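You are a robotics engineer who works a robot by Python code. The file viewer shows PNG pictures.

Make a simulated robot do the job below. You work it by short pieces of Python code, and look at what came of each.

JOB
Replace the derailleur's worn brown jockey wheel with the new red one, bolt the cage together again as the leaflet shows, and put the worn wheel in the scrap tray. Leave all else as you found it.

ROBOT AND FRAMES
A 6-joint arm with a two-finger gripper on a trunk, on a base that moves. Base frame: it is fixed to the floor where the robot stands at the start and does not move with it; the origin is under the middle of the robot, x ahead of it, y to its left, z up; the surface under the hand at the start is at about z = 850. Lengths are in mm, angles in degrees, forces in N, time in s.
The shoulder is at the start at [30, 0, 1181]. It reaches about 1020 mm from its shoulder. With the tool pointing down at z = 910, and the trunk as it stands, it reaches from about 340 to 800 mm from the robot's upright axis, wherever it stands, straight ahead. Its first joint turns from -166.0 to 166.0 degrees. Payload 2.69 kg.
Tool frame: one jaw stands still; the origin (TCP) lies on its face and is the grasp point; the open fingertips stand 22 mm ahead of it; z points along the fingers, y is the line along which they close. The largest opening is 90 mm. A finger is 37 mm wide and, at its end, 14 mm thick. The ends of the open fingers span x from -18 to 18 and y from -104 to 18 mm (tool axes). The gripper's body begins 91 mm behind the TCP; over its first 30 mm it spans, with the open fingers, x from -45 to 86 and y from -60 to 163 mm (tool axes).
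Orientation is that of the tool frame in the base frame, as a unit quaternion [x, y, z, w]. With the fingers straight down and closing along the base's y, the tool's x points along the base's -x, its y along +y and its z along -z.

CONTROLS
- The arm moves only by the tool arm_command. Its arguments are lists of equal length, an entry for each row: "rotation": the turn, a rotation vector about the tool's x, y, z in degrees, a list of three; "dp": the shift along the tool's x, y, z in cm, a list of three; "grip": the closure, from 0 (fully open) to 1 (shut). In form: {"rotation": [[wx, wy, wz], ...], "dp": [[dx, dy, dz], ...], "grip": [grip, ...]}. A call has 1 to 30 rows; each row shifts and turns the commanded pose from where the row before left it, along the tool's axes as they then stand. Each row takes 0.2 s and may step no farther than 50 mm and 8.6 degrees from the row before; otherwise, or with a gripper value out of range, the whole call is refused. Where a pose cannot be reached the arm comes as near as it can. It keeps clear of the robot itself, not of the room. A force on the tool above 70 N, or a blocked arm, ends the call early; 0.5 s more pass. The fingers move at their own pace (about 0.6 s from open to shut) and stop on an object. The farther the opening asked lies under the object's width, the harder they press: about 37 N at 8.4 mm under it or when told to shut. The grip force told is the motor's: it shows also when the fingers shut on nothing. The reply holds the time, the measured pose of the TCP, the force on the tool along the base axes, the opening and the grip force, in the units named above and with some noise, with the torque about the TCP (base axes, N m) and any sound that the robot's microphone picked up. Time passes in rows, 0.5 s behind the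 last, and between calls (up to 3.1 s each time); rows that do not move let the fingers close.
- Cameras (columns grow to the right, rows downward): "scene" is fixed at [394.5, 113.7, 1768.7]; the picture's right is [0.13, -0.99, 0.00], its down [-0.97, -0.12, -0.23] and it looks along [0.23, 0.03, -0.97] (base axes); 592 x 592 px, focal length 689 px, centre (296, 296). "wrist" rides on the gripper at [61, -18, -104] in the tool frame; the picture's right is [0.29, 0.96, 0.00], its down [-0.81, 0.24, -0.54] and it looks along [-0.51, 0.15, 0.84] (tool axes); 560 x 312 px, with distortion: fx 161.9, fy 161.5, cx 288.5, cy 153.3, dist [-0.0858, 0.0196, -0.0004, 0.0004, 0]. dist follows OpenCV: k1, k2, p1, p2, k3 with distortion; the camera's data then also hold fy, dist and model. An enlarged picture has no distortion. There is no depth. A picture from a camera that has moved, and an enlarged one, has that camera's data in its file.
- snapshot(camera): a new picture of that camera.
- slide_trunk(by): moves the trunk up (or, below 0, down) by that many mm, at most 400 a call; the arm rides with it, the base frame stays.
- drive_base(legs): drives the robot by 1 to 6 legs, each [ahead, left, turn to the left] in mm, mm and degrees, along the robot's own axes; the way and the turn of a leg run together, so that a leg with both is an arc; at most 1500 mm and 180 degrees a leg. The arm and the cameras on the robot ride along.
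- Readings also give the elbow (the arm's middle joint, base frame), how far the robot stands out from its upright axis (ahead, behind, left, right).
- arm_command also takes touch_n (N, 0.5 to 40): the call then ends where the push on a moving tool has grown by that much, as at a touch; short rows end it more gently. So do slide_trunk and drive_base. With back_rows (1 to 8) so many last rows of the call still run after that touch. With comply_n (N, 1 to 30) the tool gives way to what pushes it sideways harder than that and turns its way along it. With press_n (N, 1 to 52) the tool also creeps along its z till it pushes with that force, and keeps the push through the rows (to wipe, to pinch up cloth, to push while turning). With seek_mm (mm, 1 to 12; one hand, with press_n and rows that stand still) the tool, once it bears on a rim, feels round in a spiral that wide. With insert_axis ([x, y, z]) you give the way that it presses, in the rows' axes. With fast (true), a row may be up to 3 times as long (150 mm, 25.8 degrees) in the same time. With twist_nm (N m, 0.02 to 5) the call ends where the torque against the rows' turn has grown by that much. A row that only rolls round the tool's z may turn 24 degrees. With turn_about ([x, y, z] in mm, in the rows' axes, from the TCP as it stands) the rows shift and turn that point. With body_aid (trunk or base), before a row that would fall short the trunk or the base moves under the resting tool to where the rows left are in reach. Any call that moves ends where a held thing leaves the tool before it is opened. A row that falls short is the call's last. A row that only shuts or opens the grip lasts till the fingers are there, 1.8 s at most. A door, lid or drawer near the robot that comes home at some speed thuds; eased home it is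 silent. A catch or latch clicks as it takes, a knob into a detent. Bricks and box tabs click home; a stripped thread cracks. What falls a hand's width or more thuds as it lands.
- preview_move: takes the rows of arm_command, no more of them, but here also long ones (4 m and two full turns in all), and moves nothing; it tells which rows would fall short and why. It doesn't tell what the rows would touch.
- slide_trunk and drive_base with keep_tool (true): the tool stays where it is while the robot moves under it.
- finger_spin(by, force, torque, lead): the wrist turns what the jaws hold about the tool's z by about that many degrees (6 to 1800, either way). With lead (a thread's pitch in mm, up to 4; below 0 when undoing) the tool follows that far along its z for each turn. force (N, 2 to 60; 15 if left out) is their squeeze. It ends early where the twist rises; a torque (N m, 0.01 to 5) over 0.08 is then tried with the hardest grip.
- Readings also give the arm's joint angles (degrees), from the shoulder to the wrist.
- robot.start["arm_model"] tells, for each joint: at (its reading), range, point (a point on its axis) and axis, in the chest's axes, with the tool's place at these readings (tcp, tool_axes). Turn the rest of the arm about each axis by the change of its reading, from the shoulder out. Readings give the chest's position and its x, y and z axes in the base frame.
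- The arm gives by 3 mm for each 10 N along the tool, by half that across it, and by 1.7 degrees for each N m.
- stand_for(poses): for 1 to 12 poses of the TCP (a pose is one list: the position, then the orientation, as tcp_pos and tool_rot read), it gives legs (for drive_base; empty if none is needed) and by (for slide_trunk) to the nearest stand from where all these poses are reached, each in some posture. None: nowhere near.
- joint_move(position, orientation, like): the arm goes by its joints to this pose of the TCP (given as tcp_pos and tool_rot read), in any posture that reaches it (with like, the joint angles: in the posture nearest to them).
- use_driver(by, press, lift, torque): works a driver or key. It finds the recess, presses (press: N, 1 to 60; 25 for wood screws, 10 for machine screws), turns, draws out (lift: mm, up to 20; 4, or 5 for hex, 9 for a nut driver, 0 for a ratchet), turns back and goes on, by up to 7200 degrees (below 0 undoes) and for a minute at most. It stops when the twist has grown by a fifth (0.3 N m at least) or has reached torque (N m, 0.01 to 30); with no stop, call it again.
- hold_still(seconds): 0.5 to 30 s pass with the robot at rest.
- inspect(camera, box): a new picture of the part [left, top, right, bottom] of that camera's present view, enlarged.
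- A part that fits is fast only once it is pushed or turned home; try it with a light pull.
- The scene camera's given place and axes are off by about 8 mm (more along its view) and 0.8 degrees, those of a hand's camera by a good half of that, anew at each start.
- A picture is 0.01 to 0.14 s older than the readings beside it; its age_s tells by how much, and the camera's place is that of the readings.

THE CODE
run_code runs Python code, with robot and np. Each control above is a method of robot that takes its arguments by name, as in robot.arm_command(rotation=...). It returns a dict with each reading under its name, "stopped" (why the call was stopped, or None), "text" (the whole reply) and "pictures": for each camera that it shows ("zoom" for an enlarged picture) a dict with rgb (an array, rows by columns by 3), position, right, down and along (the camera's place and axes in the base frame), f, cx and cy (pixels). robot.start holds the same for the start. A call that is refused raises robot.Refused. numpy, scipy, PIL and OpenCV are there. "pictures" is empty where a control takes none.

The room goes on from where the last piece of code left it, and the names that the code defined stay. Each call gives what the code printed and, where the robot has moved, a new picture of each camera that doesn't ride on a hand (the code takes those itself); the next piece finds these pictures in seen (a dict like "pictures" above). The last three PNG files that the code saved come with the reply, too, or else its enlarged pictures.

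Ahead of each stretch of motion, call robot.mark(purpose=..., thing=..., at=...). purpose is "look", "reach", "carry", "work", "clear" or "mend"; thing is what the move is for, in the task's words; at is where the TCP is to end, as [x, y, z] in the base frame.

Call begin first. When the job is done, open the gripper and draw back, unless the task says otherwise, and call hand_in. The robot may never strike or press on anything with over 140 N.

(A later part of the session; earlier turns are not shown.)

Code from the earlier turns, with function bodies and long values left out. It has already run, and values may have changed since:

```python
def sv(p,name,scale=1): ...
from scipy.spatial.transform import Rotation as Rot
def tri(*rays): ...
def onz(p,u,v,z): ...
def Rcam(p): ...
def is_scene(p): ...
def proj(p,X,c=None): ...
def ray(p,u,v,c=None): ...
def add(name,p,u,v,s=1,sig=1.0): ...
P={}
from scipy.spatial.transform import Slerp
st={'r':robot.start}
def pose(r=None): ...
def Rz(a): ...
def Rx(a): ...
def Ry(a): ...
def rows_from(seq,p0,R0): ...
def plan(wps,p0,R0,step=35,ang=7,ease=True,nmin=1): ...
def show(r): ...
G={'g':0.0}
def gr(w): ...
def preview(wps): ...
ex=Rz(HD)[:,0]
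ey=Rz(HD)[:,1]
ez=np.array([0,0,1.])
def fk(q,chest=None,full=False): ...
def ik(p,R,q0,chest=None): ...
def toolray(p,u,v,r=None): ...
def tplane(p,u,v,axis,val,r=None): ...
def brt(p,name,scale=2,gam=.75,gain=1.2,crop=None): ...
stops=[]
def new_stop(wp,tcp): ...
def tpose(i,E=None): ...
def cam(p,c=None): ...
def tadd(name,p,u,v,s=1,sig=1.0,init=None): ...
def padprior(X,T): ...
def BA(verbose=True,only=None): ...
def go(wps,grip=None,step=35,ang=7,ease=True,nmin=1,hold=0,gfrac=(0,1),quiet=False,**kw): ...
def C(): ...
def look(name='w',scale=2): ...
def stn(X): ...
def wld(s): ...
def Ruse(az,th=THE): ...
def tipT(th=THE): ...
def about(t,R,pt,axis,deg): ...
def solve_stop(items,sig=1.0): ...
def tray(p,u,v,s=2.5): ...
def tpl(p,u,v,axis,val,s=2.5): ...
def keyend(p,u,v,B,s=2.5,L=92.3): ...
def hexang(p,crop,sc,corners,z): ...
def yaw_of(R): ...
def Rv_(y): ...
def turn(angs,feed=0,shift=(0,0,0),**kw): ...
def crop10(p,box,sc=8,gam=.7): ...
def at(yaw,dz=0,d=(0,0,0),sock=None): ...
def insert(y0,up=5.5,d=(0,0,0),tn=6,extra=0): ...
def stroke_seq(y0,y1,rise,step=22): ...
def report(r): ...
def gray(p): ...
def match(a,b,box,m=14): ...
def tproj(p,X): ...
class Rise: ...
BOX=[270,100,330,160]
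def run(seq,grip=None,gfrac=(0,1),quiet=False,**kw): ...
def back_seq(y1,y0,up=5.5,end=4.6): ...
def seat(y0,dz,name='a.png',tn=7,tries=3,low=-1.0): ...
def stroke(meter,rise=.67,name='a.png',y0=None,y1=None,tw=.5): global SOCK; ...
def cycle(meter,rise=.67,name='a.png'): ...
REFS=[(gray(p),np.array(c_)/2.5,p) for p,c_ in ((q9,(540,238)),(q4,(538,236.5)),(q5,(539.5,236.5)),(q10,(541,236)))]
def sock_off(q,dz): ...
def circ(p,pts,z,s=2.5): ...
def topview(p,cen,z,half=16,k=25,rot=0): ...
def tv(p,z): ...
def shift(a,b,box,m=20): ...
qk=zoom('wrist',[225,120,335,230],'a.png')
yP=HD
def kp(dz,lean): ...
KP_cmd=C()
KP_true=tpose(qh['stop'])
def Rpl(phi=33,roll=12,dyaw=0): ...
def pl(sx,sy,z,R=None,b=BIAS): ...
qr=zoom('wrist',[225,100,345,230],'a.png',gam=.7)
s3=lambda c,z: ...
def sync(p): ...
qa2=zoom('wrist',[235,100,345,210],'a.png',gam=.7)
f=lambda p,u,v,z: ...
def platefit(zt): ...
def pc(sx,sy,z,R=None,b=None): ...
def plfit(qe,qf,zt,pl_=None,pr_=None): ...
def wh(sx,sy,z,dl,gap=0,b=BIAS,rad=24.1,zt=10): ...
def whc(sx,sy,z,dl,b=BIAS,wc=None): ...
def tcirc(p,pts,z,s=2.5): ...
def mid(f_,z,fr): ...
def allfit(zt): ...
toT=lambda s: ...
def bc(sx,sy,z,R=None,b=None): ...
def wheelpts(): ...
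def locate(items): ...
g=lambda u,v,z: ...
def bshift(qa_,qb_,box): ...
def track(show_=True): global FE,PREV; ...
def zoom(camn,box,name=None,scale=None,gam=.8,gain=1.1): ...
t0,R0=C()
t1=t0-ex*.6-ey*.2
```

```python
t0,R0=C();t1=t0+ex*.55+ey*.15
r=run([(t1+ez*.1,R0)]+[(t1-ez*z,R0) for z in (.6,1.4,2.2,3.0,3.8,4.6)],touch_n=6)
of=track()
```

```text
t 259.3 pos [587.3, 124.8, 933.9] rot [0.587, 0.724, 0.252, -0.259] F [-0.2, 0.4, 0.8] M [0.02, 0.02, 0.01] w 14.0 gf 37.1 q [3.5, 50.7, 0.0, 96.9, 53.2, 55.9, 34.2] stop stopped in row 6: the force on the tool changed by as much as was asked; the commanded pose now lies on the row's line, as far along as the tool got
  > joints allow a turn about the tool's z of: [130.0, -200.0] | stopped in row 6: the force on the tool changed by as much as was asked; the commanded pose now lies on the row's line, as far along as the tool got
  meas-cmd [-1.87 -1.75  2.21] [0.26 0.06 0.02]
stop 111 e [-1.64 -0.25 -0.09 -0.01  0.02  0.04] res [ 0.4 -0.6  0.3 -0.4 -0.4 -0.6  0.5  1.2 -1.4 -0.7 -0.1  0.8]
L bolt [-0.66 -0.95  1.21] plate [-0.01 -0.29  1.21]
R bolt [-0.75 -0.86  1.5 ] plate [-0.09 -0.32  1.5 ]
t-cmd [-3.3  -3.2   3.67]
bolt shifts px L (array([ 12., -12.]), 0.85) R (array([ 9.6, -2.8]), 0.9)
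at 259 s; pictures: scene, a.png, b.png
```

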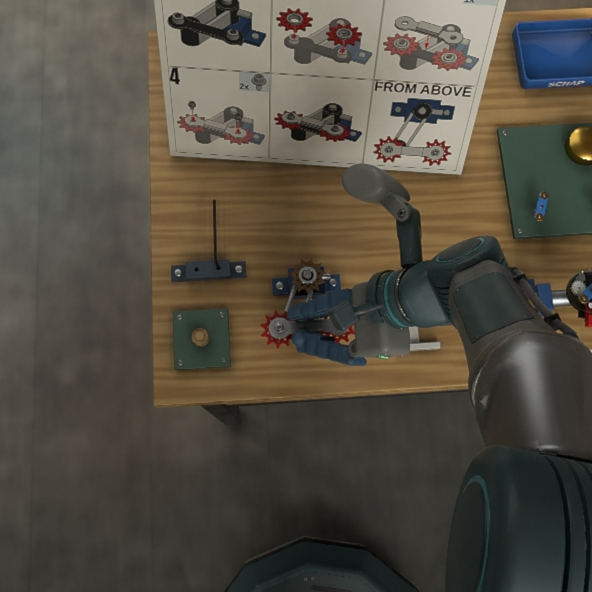

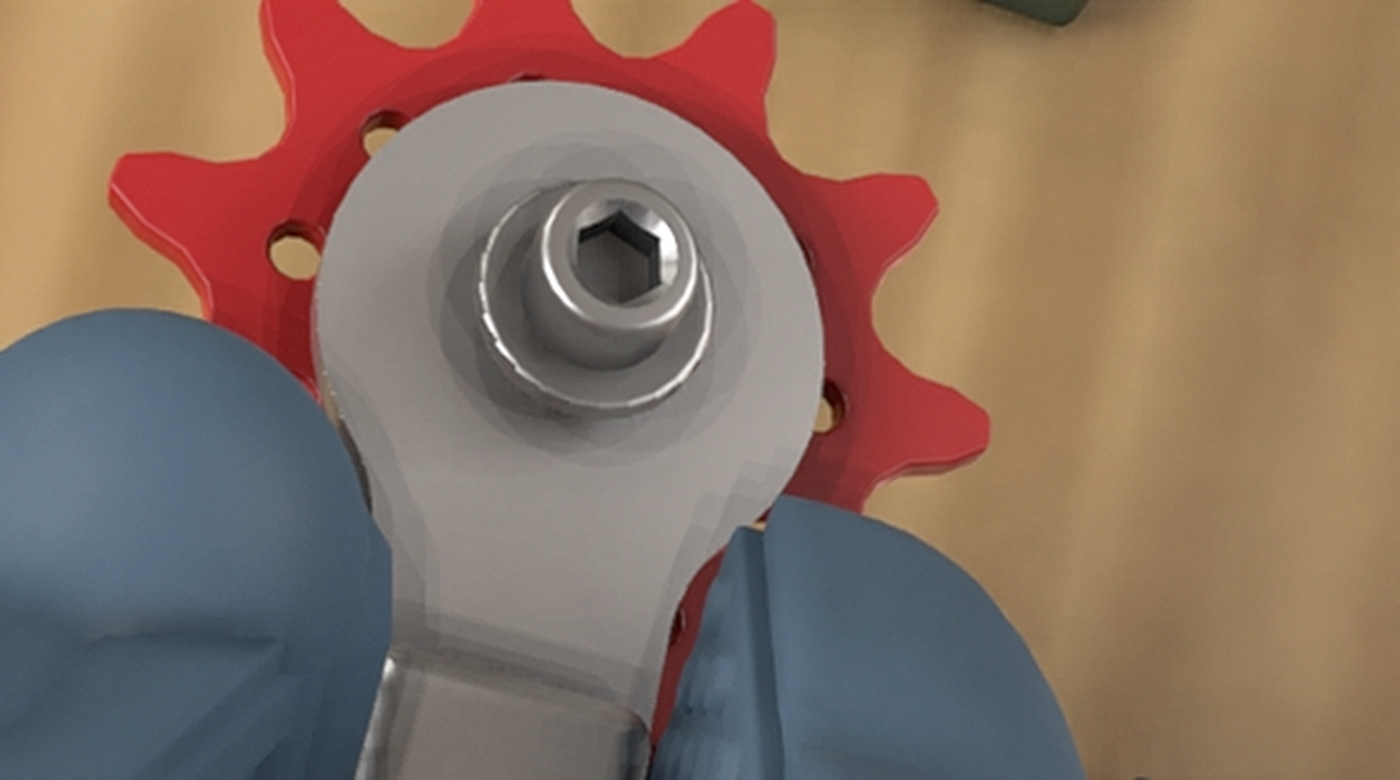

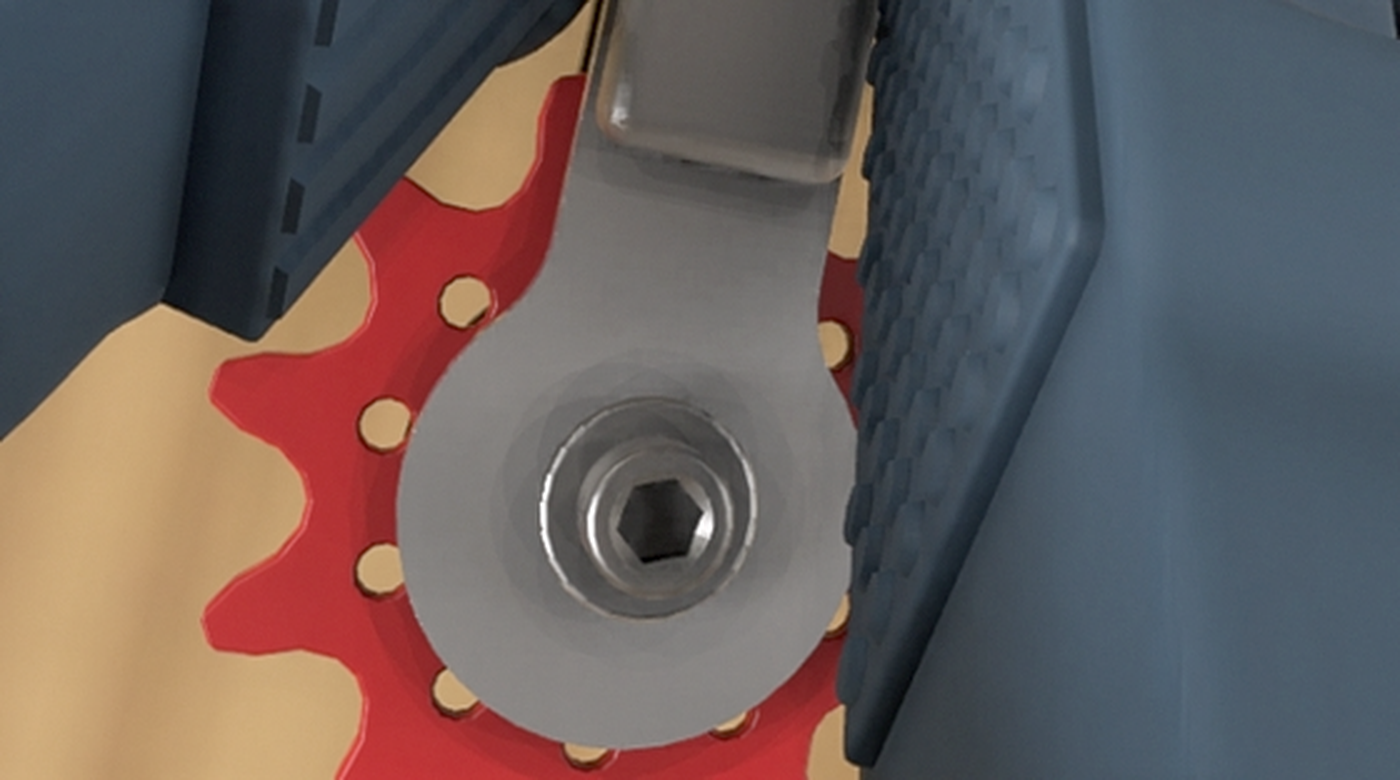

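```python
t0,R0=C()
robot.mark(purpose='clear',thing='outer cage plate: let go on the posts',at=(t0+ez*25+ex*2).tolist())
seq=[(t0+ex*.3,R0),(t0+ex*.8,R0),(t0+ex*1.3,R0),(t0+ez*.3+ex*1.9,R0),(t0+ez*.6+ex*2.2,R0)]
rot,dp=rows_from(seq,t0,R0)
r=robot.arm_command(rotation=rot,dp=dp,grip=[gr(w) for w in (12,16,19,22,24)]);st['r']=r;st['cmd']=seq[-1];G['g']=gr(24);show(r)
qe=zoom('wrist',[268,93,313,138],'a.png',gam=.8)
qf=zoom('wrist',[245,160,295,215],'b.png',gam=.8)
brt(qa2,'c.png',2.5)
```

```text
t 261.6 pos [587.6, 124.2, 935.6] rot [0.588, 0.724, 0.25, -0.259] F [0.2, 0.5, 0.7] M [0.01, 0.0, 0.01] w 23.9 gf 0.0 q [3.5, 50.7, 0.0, 96.6, 53.0, 56.1, 34.7] stop None
  > joints allow a turn about the tool's z of: [130.0, -200.0]
at 262 s; pictures: scene, a.png, b.png, c.png
```

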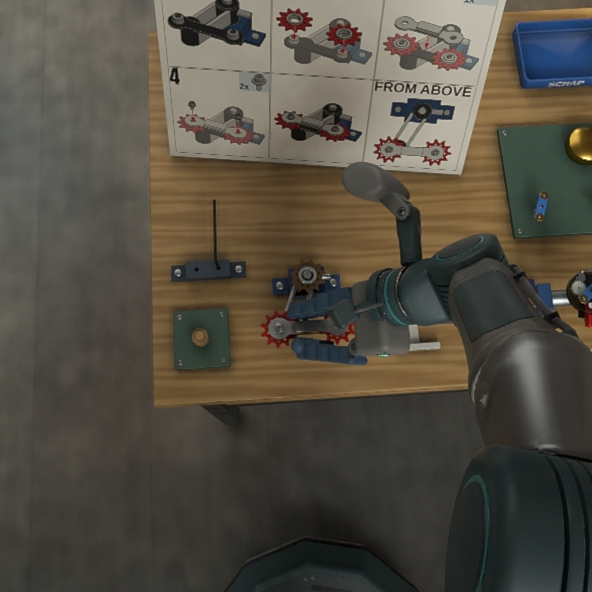

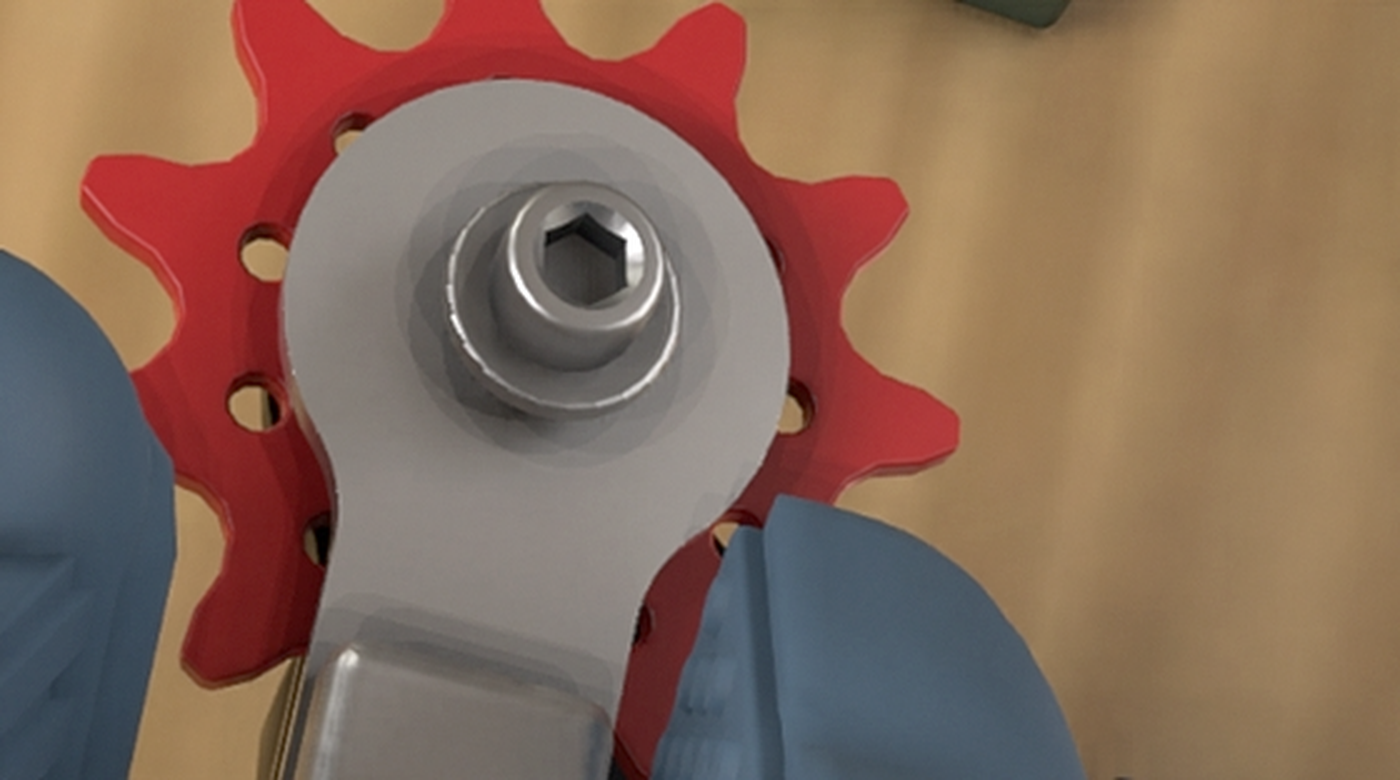

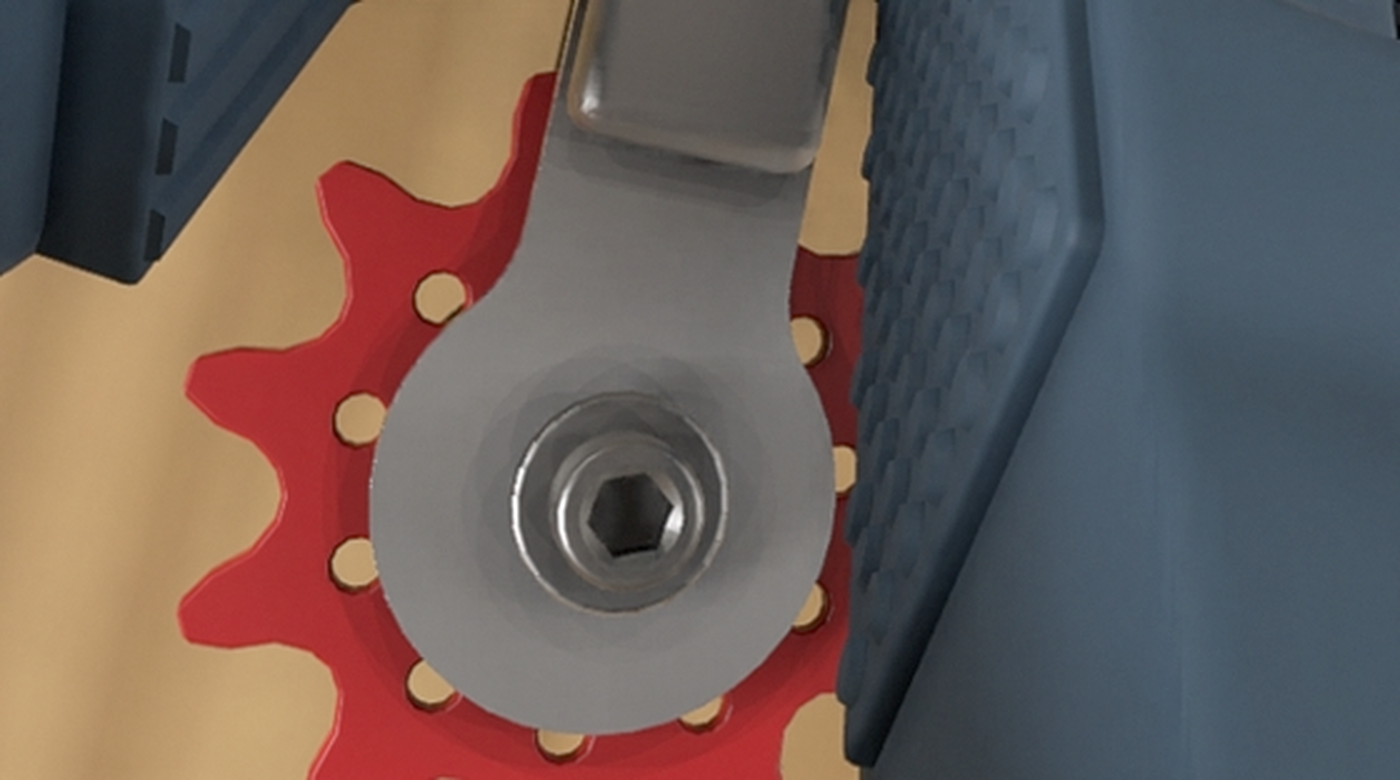

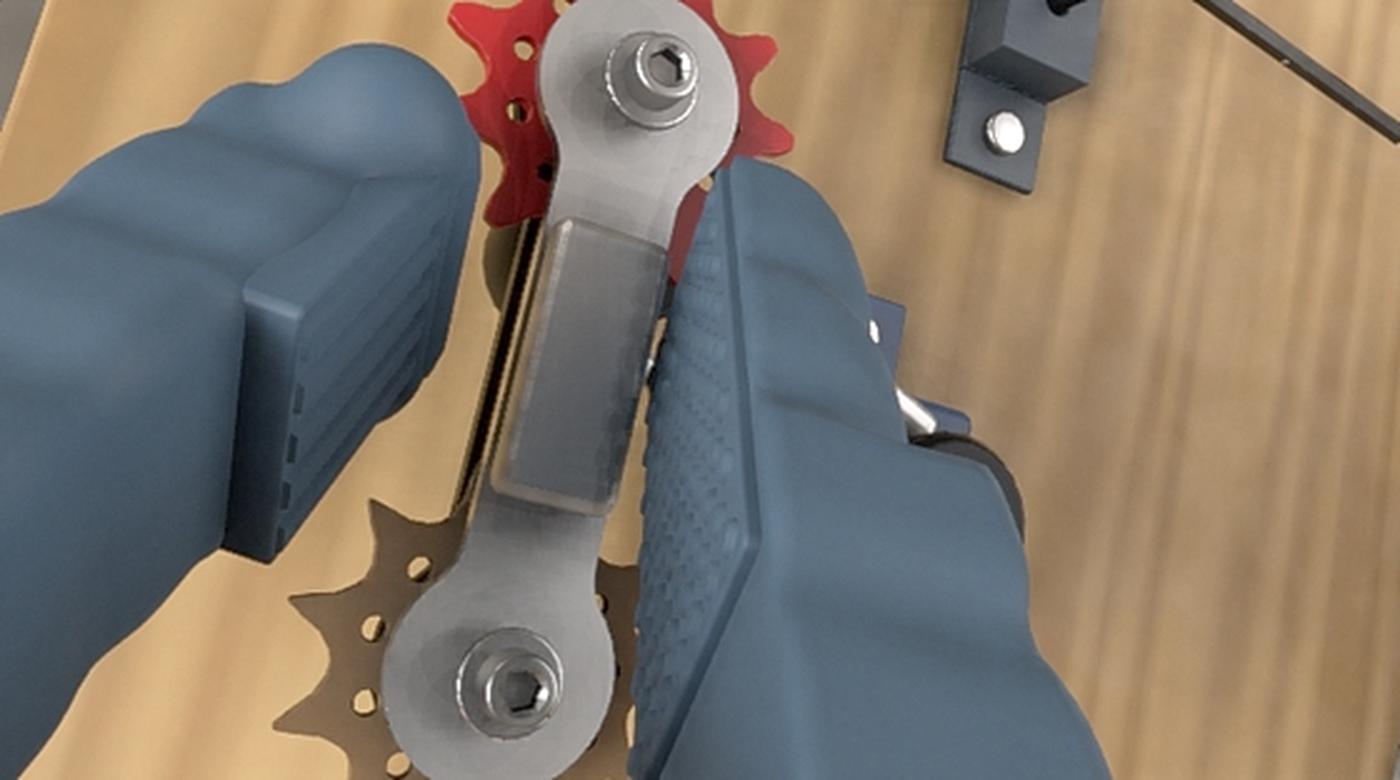

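```python
of=locate([('h',qf,440,297),('h',qf,360,418),('h',qf,357,563),('t',qf,187,376),('t',qf,180,620),('t',qf,332,168),('h',qe,265,253),('t',qe,87,175),('t',qe,901,196),('t',qe,960,432),('h',qe,253,404)])
PLp=[(286,300),(310,200),(385,115),(515,79),(640,106),(745,205),(790,345),(765,455)]
PRp=[(371,505),(393,400),(393,610),(478,700),(595,734),(727,686),(810,590),(833,490),(815,395)]
FLp=[(447,288),(477,214),(552,181),(681,305),(574,413),(486,375),(650,380)];HLp=[(537,250),(585,201),(645,257),(593,307)]
FRp=[(511,503),(623,392),(728,493),(616,613),(547,426),(698,424),(540,577)];HRp=[(583,514),(635,463),(682,511),(632,561)]
zt=919.5
for i in range(3):
    o=allfit(zt);sp=o['pL'][1]-o['pR'][1];zt+=(sp-73.9)/73.9*128
print(zt)
for k in o:print(k,o[k])
for k,dz in (('f',1),('h',6.1)):
    s_=o[k+'L'][1]-o[k+'R'][1];print(k,'height over plate',dz+(s_-73.9)/73.9*125)
qz1=zoom('wrist',[280,101,300,121],'a.png',gam=.8);qz2=zoom('wrist',[259,184,279,204],'b.png',gam=.8)
```

```text
stop 112 e [ 0.02 -0.22  0.58  0.01 -0.   -0.  ] res [ 0.2 -0.5  0.1 -0.3  0.  -0.4  0.4 -0.8  0.1  1.4 -1.3  0.1  0.4  1.4 -1.  -1.3  0.8 -0.8 -0.1  0.1  0.5  1. ]
L bolt [ 0.73 -0.91  2.22] plate [ 1.38 -0.24  2.21]
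R bolt [ 0.76 -0.81  2.53] plate [ 1.42 -0.28  2.53]
t-cmd [-4.01 -3.28  4.07]
920.4311208976412
pL [ 42.97 198.77 920.43  13.4    0.07]
pR [ 42.91 124.87 920.43  13.36   0.07]
fL [ 43.61 200.04 921.43   6.2    0.05]
fR [ 43.67 124.61 921.43   6.18   0.06]
hL [ 43.79 200.28 926.53   2.77   0.  ]
hR [ 43.76 124.72 926.53   2.7    0.04]
f height over plate 3.5924645498415484
h height over plate 8.92094022464186
at 262 s; pictures: a.png, b.png
```

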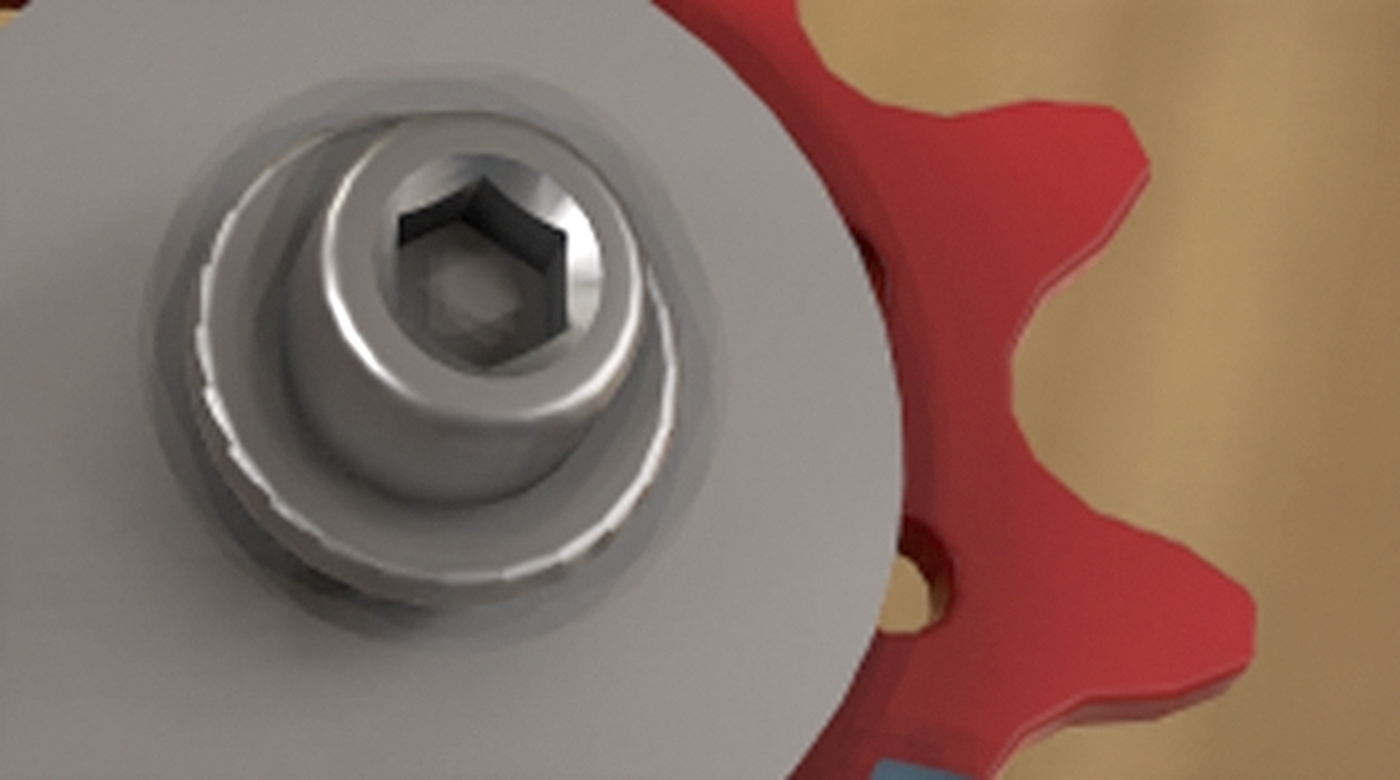

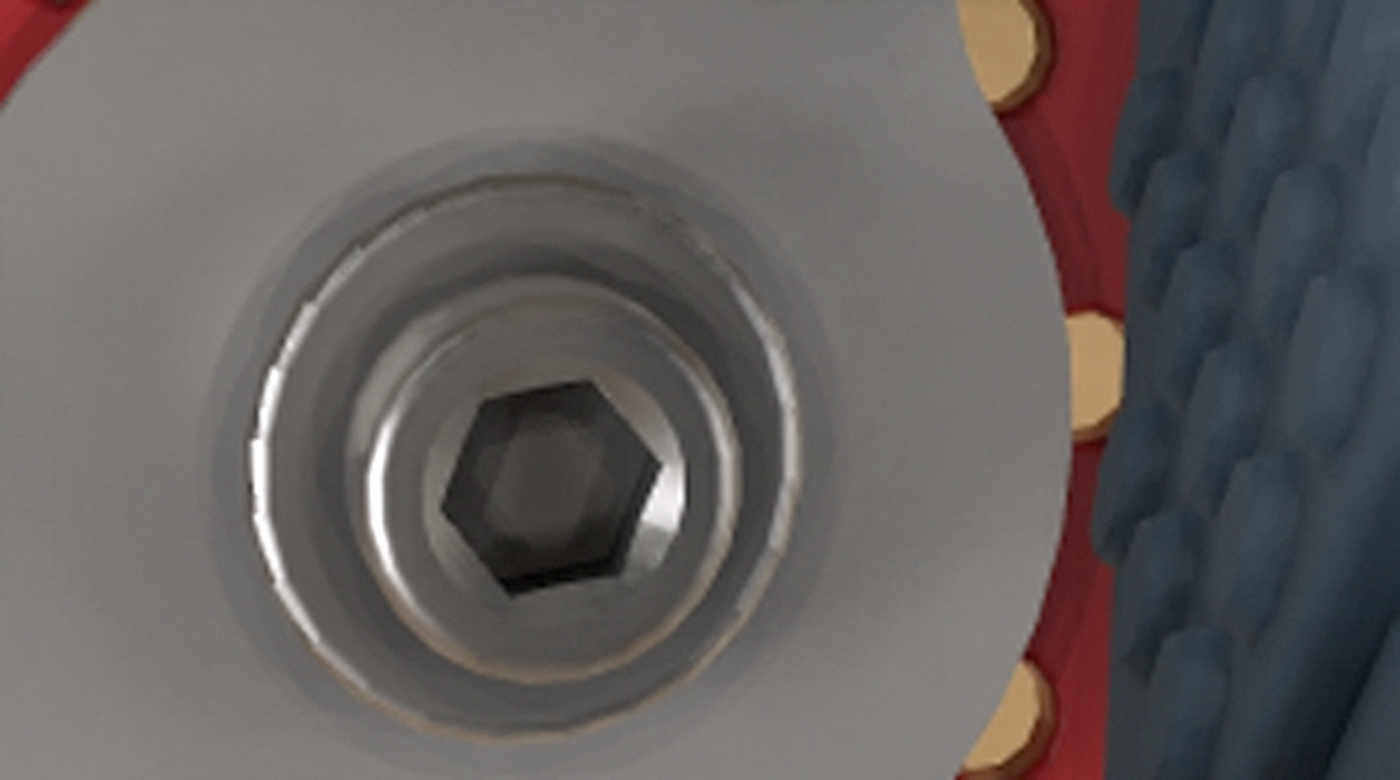

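```python
hL2=hexang(qz1,(0,0),2.5,[(399,216),(484,174),(568,233),(568,330),(487,372)],928.5)
hR2=hexang(qz2,(0,0),2.5,[(481,401),(589,379),(662,467),(620,576),(511,598),(440,510),(481,401)],928.5)
t0,R0=C();tk,Rk=KP_cmd
print('KP cmd',tk,'true',KP_true[0],'Rk lean',np.degrees(np.arccos(-Rk[2,2])),np.degrees(np.arccos(-KP_true[1][2,2])))
Rk=Rot.from_rotvec(ey*np.radians(10)).as_matrix()@Rv_(yP)
BK=np.array([-3.3,-1.0,2.6])
tk=KP_true[0]-BK
robot.mark(purpose='reach',thing='hex key standing in the holder',at=tk.tolist())
sl=Slerp([0,1],Rot.from_matrix([R0,Rk]));t1=tk+ey*3.5-Rk[:,2]*22
r=go([(t0+ez*12+ex*.8,R0),(t0+ez*28+ex*1.5+ey*2,sl(.03).as_matrix()),mid(.35,972,.35),mid(.75,955,.78),(t1-Rk[:,2]*18,Rk),(t1,Rk)],step=24,ang=8,grip=gr(20),gfrac=(.3,.8))
qr2=zoom('wrist',[225,100,345,230],'a.png',gam=.7)
for k in ['hole R','hole L','holder rivet R','holder rivet L']:print(k,proj(qr2,P[k])*2.5)
```

```text
[54.9 51.9 53.2 55.4] sides [np.float64(2.43), np.float64(2.42), np.float64(2.43), np.float64(2.34)] mean 53.868951355746546
[32.8 33.3 32.1 32.2 32.4 33. ] sides [np.float64(2.34), np.float64(2.5), np.float64(2.42), np.float64(2.36), np.float64(2.45), np.float64(2.4)] mean 32.61837505901583
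KP cmd [675.93 262.85 887.6 ] true [671.81 261.51 889.8 ] Rk lean 9.450000000000017 10.072164775202705
t 265.9 pos [676.8, 265.0, 912.5] rot [-0.102, 0.991, -0.01, -0.086] F [-0.8, -0.5, 0.0] M [0.03, -0.01, 0.0] w 20.2 gf 0.0 q [-21.8, 67.2, 0.0, 52.4, 1.7, 69.9, 9.4] stop None
  > joints allow a turn about the tool's z of: [160.0, -180.0]
  meas-cmd [-1.34 -1.71  3.63] [-0.11 -0.09  0.06]
hole R [712.66  66.91]
hole L [883.5  116.63]
holder rivet R [556.43  12.76]
holder rivet L [1008.86  145.68]
at 266 s; pictures: scene, a.png
```

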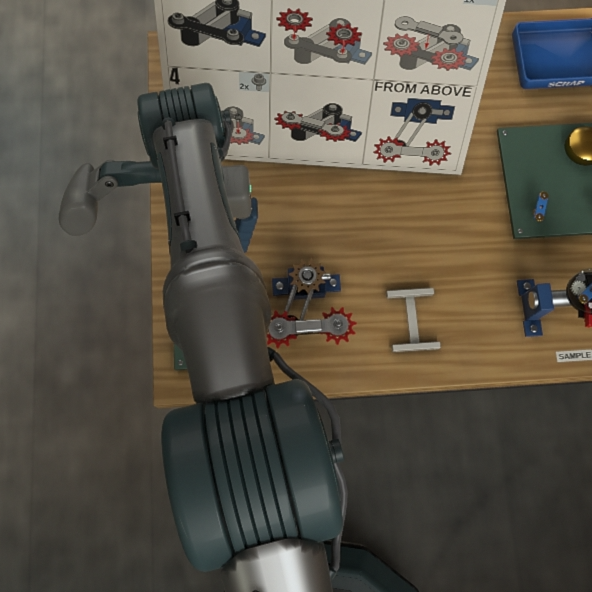

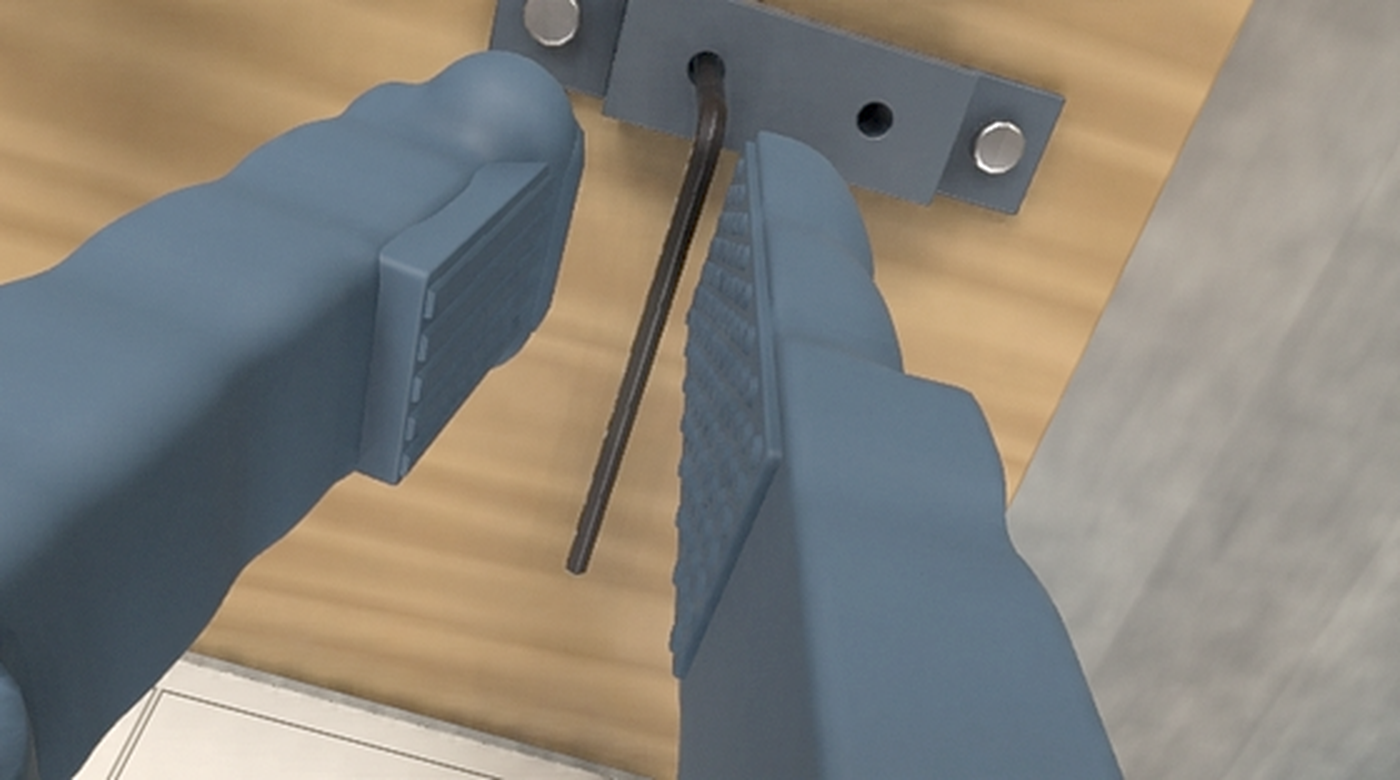

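```python
solve_stop([('hole R',qr2,706,69,2.5),('hole L',qr2,875,119,2.5),('holder rivet R',qr2,551,18,2.5),('holder rivet L',qr2,1000,148,2.5)])
solve_stop([('hole R',qr,698,131,2.5),('hole L',qr,887,185,2.5),('holder rivet L',qr,1021,211,2.5)])
t,R=tpose(qr2['stop']);print('t',t,'t-cmd',t-C()[0],'to KP',R.T@(KP_true[0]-t))
hc=P['hole R']-ez*6
for dr in (9,10.6,12):
    ax=ez*np.cos(np.radians(dr))+ex*np.sin(np.radians(dr));B=hc+ax*(33.7-6.1)
    for q,u,v in ((qr2,576,569),(qr,546,677)):
        tt,RR=tpose(q['stop']);Bt=RR.T@(B-tt);print(dr,'bend',Bt,tproj(q,Bt)*2.5,end=' ');E=keyend(q,u,v,Bt);print('   world end',stn(tt+RR@E))
sk=zoom('scene',[190,185,240,235],'b.png',1.5)
```

```text
stop 113 e [-1.    0.7   0.5   0.01  0.02 -0.01] res [-0.1  0.4  0.5  0.2 -0.2 -0.8  0.6  0. ]
stop 76 e [ 0.   -0.02  0.18  0.    0.   -0.  ] res [-0.2 -0.1 -0.1 -0.   0.4  0.2]
t [676.48 264.4  911.13] t-cmd [-1.66 -2.31  2.26] to KP [ 1.39 -1.85 21.9 ]
9 bend [13.97 -4.56 25.93] [703.08 121.83] end [-78.22  -3.45  21.53] droop -2.7322727405162737 yaw -0.6877342449452107
   world end [239.68 278.04 876.39]
9 bend [11.75 -4.68  4.57] [695.35 199.36] end [-80.35  -5.35  -1.41] droop -3.713385292525766 yaw 0.42059729166172877
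   world end [239.86 277.31 877.81]
10.6 bend [13.2  -4.56 25.93] [701.62 126.67] end [-79.02  -3.37  22.24] droop -2.287153386354874 yaw -0.7350077377634637
   world end [240.35 278.12 875.55]
10.6 bend [10.98 -4.69  4.56] [693.64 204.59] end [-81.16  -5.29  -0.83] droop -3.3507121687498853 yaw 0.3740480247638934
   world end [240.55 277.39 877.1 ]
12 bend [12.52 -4.56 25.94] [700.35 130.83] end [-79.72  -3.31  22.86] droop -1.9118153523098032 yaw -0.776044844775685
   world end [240.93 278.18 874.82]
12 bend [10.3  -4.69  4.58] [692.16 209.09] end [-81.86  -5.23  -0.33] droop -3.046398101848701 yaw 0.3334461592915423
   world end [241.15 277.47 876.48]
at 266 s; pictures: b.png
```

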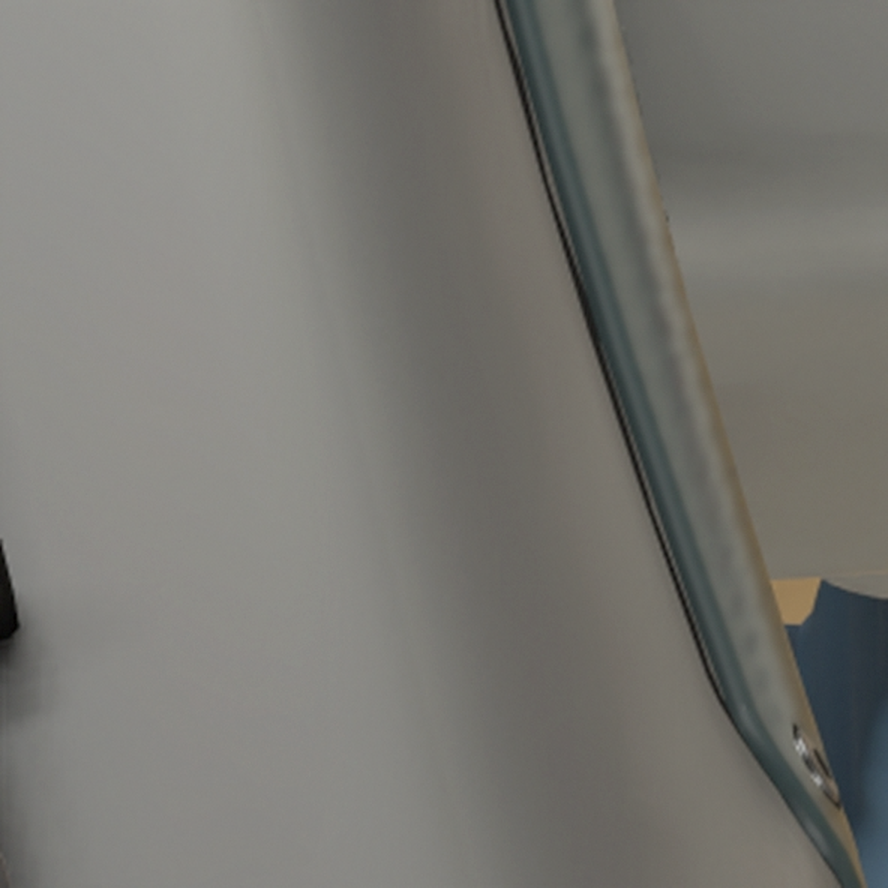

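```python
for B in ([11,-1,.8],[11.6,-1.6,.9]):keyend(qk,585,655,np.array(B))
print(tproj(qk,[11.6,-1.6,.9])*2.5)
for q,u,v,z in ((qr2,712,122,25.9),(qr,707,197,4.5),(qk,768,85,.9)):print(tpl(q,u,v,2,z))
E=tri(ray(qr2,576/2.5,569/2.5),ray(qr,546/2.5,677/2.5));print(stn(E[0]),E[1:])
print([(a.shape,c_,n) for a,c_,n in REFS])
```

```text
end [-81.3   -0.82   0.76] droop -0.02544464224151177 yaw -0.11471734470521842
end [-80.7   -0.88   0.32] droop -0.36078277196743863 yaw -0.445070142303436
[757.59 117.27]
[14.32 -3.31 25.9 ]
[12.52 -3.35  4.5 ]
[15.49 -1.63  0.9 ]
[233.62 276.96 884.14] ([0.38986993012005217, 0.389869930119962],)
[((312, 560), array([216. ,  95.2]), {'position': array([ 622.7,  125.7, 1062.1]), 'right': array([ 0.74, -0.68, -0.  ]), 'down': array([-0.57, -0.62,  0.54]), 'along': array([-0.37, -0.39, -0.84]), 'f': 827.7, 'cx': 220.2, 'cy': 277.0, 'age_s': 0.023, 'rgb': array([[[255, 255, 255],
        [255, 255, 255],
        [249, 247, 246],
        ...,
        [152, 115,  75],
        [150, 114,  73],
        [150, 114,  73]],

       [[215, 213, 212],
        [250, 249, 247],
        [255, 255, 255],
        ...,
        [155, 118,  77],
        [151, 115,  74],
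        [152, 116,  74]],

       [[168, 164, 163],
        [197, 193, 191],
        [235, 233, 231],
        ...,
        [154, 117,  76],
        [152, 116,  75],
        [151, 115,  74]],

       ...,

       [[ 33,  45,  57],
        [ 34,  45,  56],
        [ 32,  43,  54],
        ...,
        [149, 111,  71],
        [150, 112,  73],
        [150, 112,  73]],

       [[ 31,  43,  55],
        [ 33,  44,  55],
        [ 31,  41,  52],
        ...,
        [151, 113,  74],
        [151, 113,  74],
        [151, 113,  74]],

       [[ 33,  45,  56],
        [ 33,  44,  55],
        [ 32,  42,  54],
        ...,
        [151, 113,  74],
        [151, 113,  74],
        [152, 113,  74]]], shape=(312, 560, 3), dtype=uint8), 'stop': 34}), ((312, 560), array([215.2,  94.6]), {'position': array([ 574.9,  136.1, 1061.4]), 'right': array([ 0.97,  0.24, -0.  ]), 'down': array([ 0.21, -0.82,  0.53]), 'along': array([ 0.12, -0.51, -0.85]), 'f': 827.7, 'cx': 220.2, 'cy': 277.0, 'age_s': 0.032, 'rgb': array([[[160, 126,  86],
        [162, 127,  87],
        [161, 125,  84],
        ...,
        [ 78,  67,  55],
        [ 94,  84,  74],
        [110, 101,  93]],

       [[162, 128,  87],
        [161, 126,  86],
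        [159, 124,  84],
        ...,
        [ 81,  70,  58],
        [101,  92,  82],
        [124, 116, 109]],

       [[160, 125,  84],
        [159, 124,  84],
        [161, 126,  87],
        ...,
        [ 83,  73,  62],
        [113, 104,  95],
        [132, 123, 117]],

       ...,

       [[ 29,  40,  50],
        [ 28,  38,  48],
        [ 27,  37,  46],
        ...,
        [152, 114,  70],
        [149, 111,  68],
        [148, 110,  67]],

       [[ 28,  39,  49],
        [ 27,  37,  47],
        [ 28,  38,  48],
        ...,
        [151, 113,  69],
        [149, 111,  67],
        [149, 111,  68]],

       [[ 27,  39,  49],
        [ 26,  37,  48],
        [ 26,  36,  47],
        ...,
        [152, 114,  70],
        [150, 111,  68],
        [149, 111,  68]]], shape=(312, 560, 3), dtype=uint8), 'stop': 30}), ((312, 560), array([215.8,  94.6]), {'position': array([ 563.4,  131.3, 1061.6]), 'right': array([ 0.88,  0.48, -0.  ]), 'down': array([ 0.4 , -0.74,  0.53]), 'along': array([ 0.25, -0.47, -0.85]), 'f': 827.7, 'cx': 220.2, 'cy': 277.0, 'age_s': 0.036, 'rgb': array([[[158, 122,  83],
        [159, 124,  83],
        [162, 127,  85],
        ...,
        [ 22,  21,  22],
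        [ 14,  13,  14],
        [ 11,  10,  10]],

       [[160, 123,  84],
        [160, 124,  84],
        [161, 126,  85],
        ...,
        [ 20,  18,  19],
        [ 15,  14,  14],
        [ 12,  10,  10]],

       [[158, 123,  83],
        [160, 125,  85],
        [160, 126,  84],
        ...,
        [ 18,  16,  16],
        [ 13,  12,  12],
        [ 12,  11,  10]],

       ...,

       [[ 20,  26,  33],
        [ 19,  26,  33],
        [ 17,  24,  31],
        ...,
        [139, 103,  65],
        [137, 102,  63],
        [137, 102,  62]],

       [[ 18,  25,  32],
        [ 18,  25,  32],
        [ 19,  25,  32],
        ...,
        [139, 103,  65],
        [138, 102,  63],
        [137, 101,  62]],

       [[ 19,  26,  34],
        [ 18,  26,  33],
        [ 17,  24,  31],
        ...,
        [138, 101,  63],
        [139, 101,  63],
        [141, 102,  64]]], shape=(312, 560, 3), dtype=uint8), 'stop': 31}), ((312, 560), array([216.4,  94.4]), {'position': array([ 640.8,   86. , 1063.5]), 'right': array([-0.03, -1.  , -0.  ]), 'down': array([-0.84,  0.02,  0.54]), 'along': array([-0.54,  0.02, -0.84]), 'f': 827.7, 'cx': 220.2, 'cy': 277.0, 'age_s': 0.048, 'rgb': array([[[118,  88,  56],
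        [121,  91,  59],
        [120,  91,  59],
        ...,
        [ 73,  57,  38],
        [ 85,  68,  48],
        [132, 114,  93]],

       [[118,  90,  57],
        [119,  91,  58],
        [119,  91,  59],
        ...,
        [123, 107,  88],
        [120, 103,  84],
        [116,  99,  80]],

       [[116,  88,  55],
        [118,  91,  58],
        [119,  93,  60],
        ...,
        [119, 102,  83],
        [117, 100,  81],
        [117, 101,  82]],

       ...,

       [[ 34,  42,  52],
        [ 31,  40,  49],
        [ 31,  41,  49],
        ...,
        [ 38,  33,  26],
        [ 37,  32,  25],
        [ 38,  33,  26]],

       [[ 34,  43,  52],
        [ 33,  42,  51],
        [ 32,  42,  50],
        ...,
        [ 37,  31,  25],
        [ 38,  33,  26],
        [ 40,  35,  28]],

       [[ 35,  45,  53],
        [ 31,  41,  49],
        [ 32,  42,  50],
        ...,
        [ 40,  34,  28],
        [ 37,  32,  26],
        [ 40,  35,  29]]], shape=(312, 560, 3), dtype=uint8), 'stop': 35})]
at 266 s; pictures: none, as the robot has not moved
```

```python
t0,R0=C();Bq=t-t0
t1=t0+R0@[1.3,-.4,21.9];t1,R1=about(t1,R0,P['hole R']-ez*6-Bq,ey,-1.7)
r=run([(t1-R1[:,2]*z,R1 if z<12 else Slerp([0,1],Rot.from_matrix([R0,R1]))(.5).as_matrix()) for z in (17,11,6,3,1.2,0,-1,-2,-3)],touch_n=3,grip=gr(12))
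qr3=zoom('wrist',[225,120,335,230],'a.png',gam=.7)
qb3=zoom('wrist',BOX,'b.png',gam=.6)
```

```text
t 268.1 pos [669.5, 262.9, 887.2] rot [-0.101, 0.992, -0.007, -0.072] F [-0.3, 0.1, -0.5] M [0.02, -0.03, 0.01] w 12.2 gf 0.0 q [-21.8, 66.8, 0.0, 57.3, 1.8, 63.9, 9.2] stop None
  > joints allow a turn about the tool's z of: [160.0, -180.0]
  meas-cmd [-2.46 -2.13  2.13] [ 0.04  0.01 -0.08]
at 268 s; pictures: scene, a.png, b.png
```

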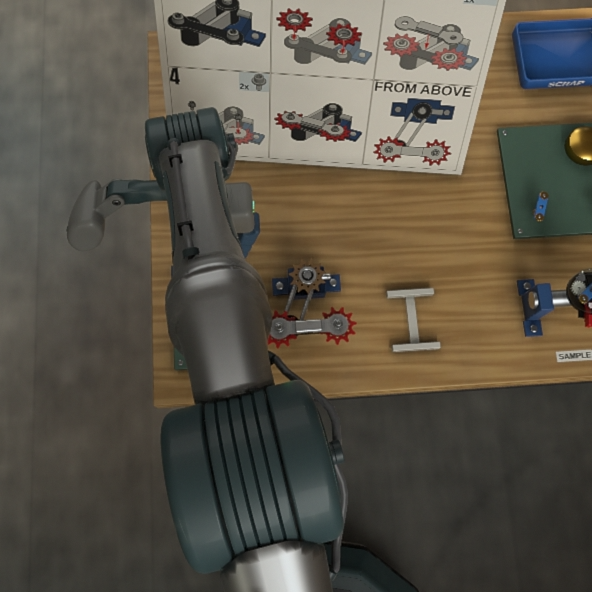

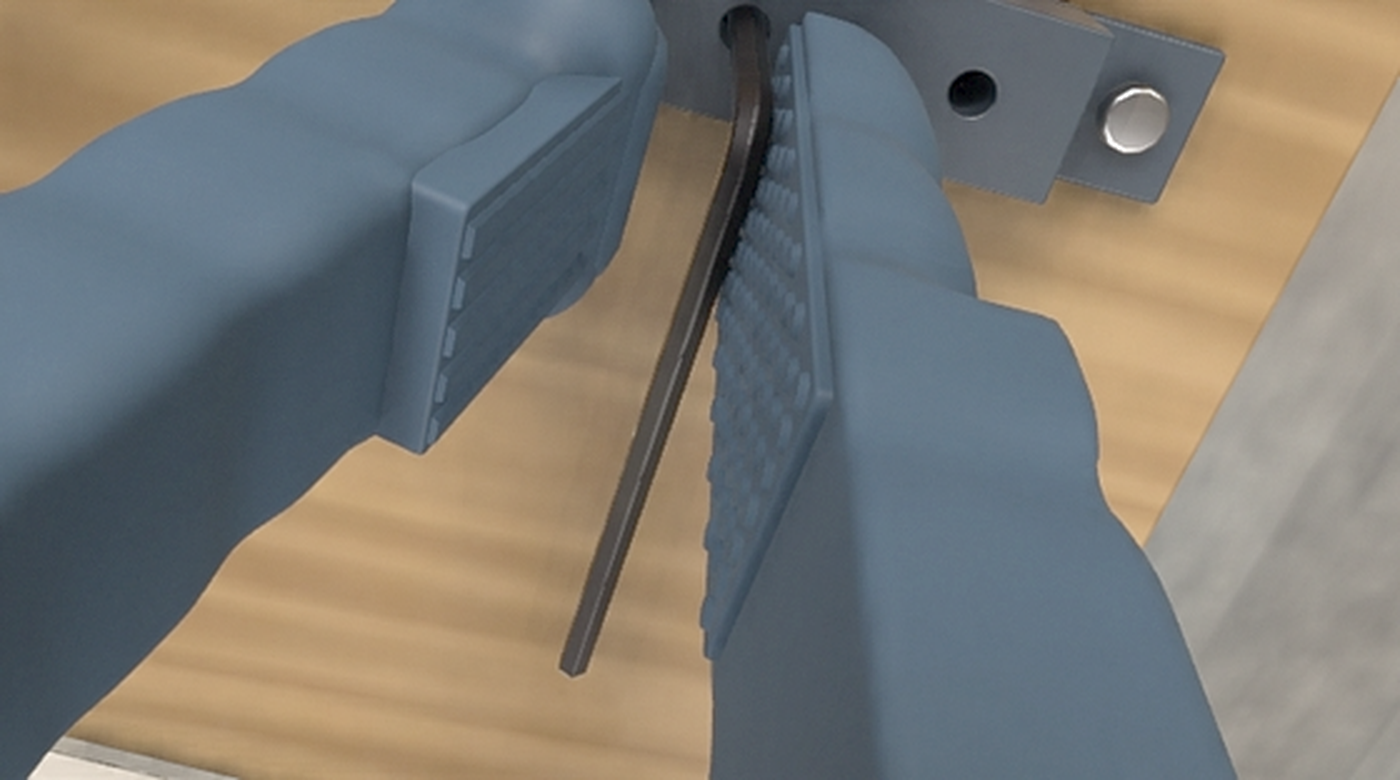

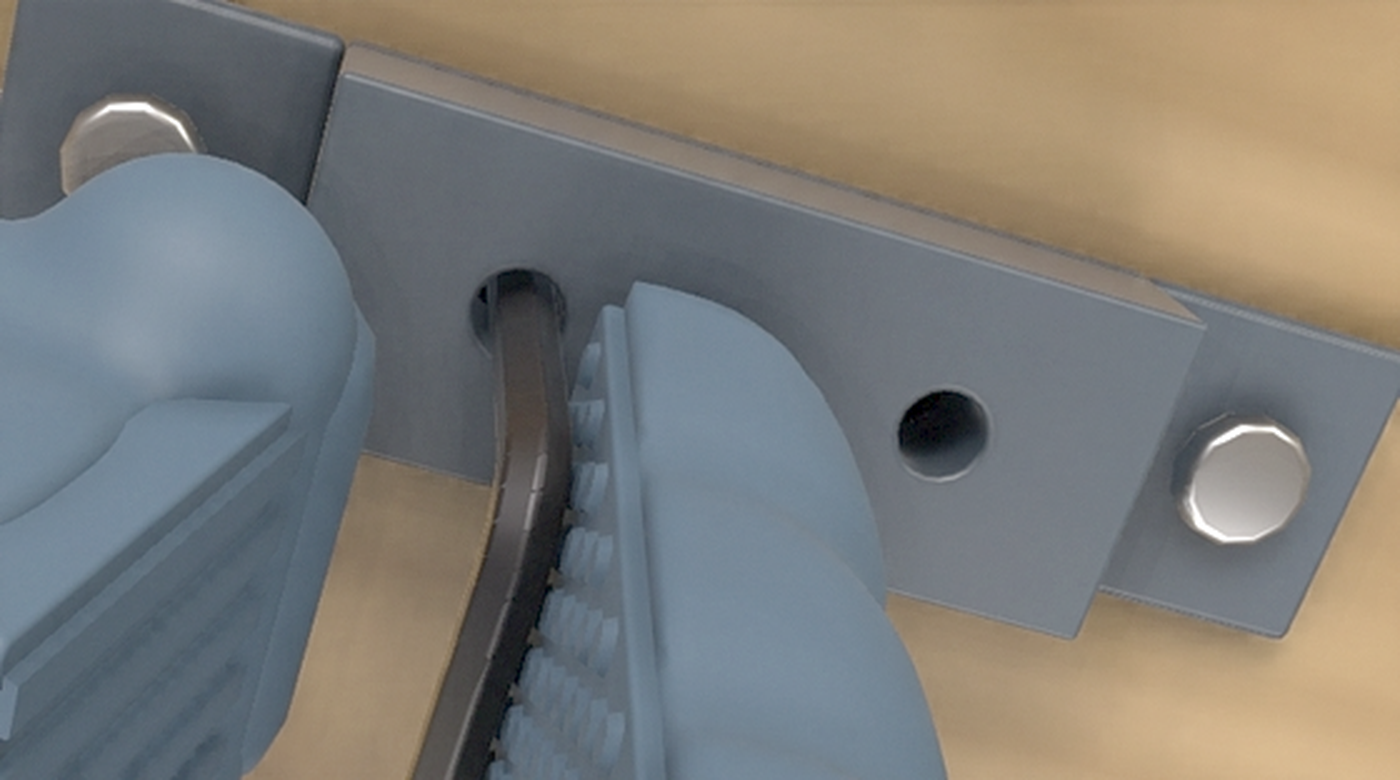

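```python
solve_stop([('hole R',qb3,518,314,2.5),('hole L',qb3,944,433,2.5),('holder rivet L',qb3,1245,483,2.5)])
t,R=tpose(qb3['stop']);print('hole top in tool now',R.T@(P['hole R']-t),'at release',KP_true[1].T@(P['hole R']-KP_true[0]))
print('hole bottom',R.T@(P['hole R']-ez*12-t), 'jaw tip heights',[ (t+R@[x,3,22])[2] for x in (18,10,0)])
for dr in (8,10):
    ax=ez*np.cos(np.radians(dr))+ex*np.sin(np.radians(dr));Bt=R.T@(hc+ax*27.6-t);print(Bt);keyend(qr3,573,668,Bt)
```

```text
stop 114 e [ 1.83 -0.21  0.03  0.   -0.01 -0.01] res [ 0.4  0.3 -0.9 -0.3  0.3  0.3]
hole top in tool now [11.56 -3.23 23.56] at release [13.14 -2.69 25.72]
hole bottom [ 9.8  -3.26 35.43] jaw tip heights [np.float64(869.2700063274857), np.float64(868.0959210415422), np.float64(866.6283144341129)]
[10.9  -3.17  1.9 ]
end [-81.33  -2.27  -1.74] droop -2.258133880095774 yaw -0.5572469818699741
[ 9.93 -3.17  1.91]
end [-82.32  -2.17  -1.03] droop -1.82820114152729 yaw -0.6208724266590265
at 268 s; pictures: none, as the robot has not moved
```

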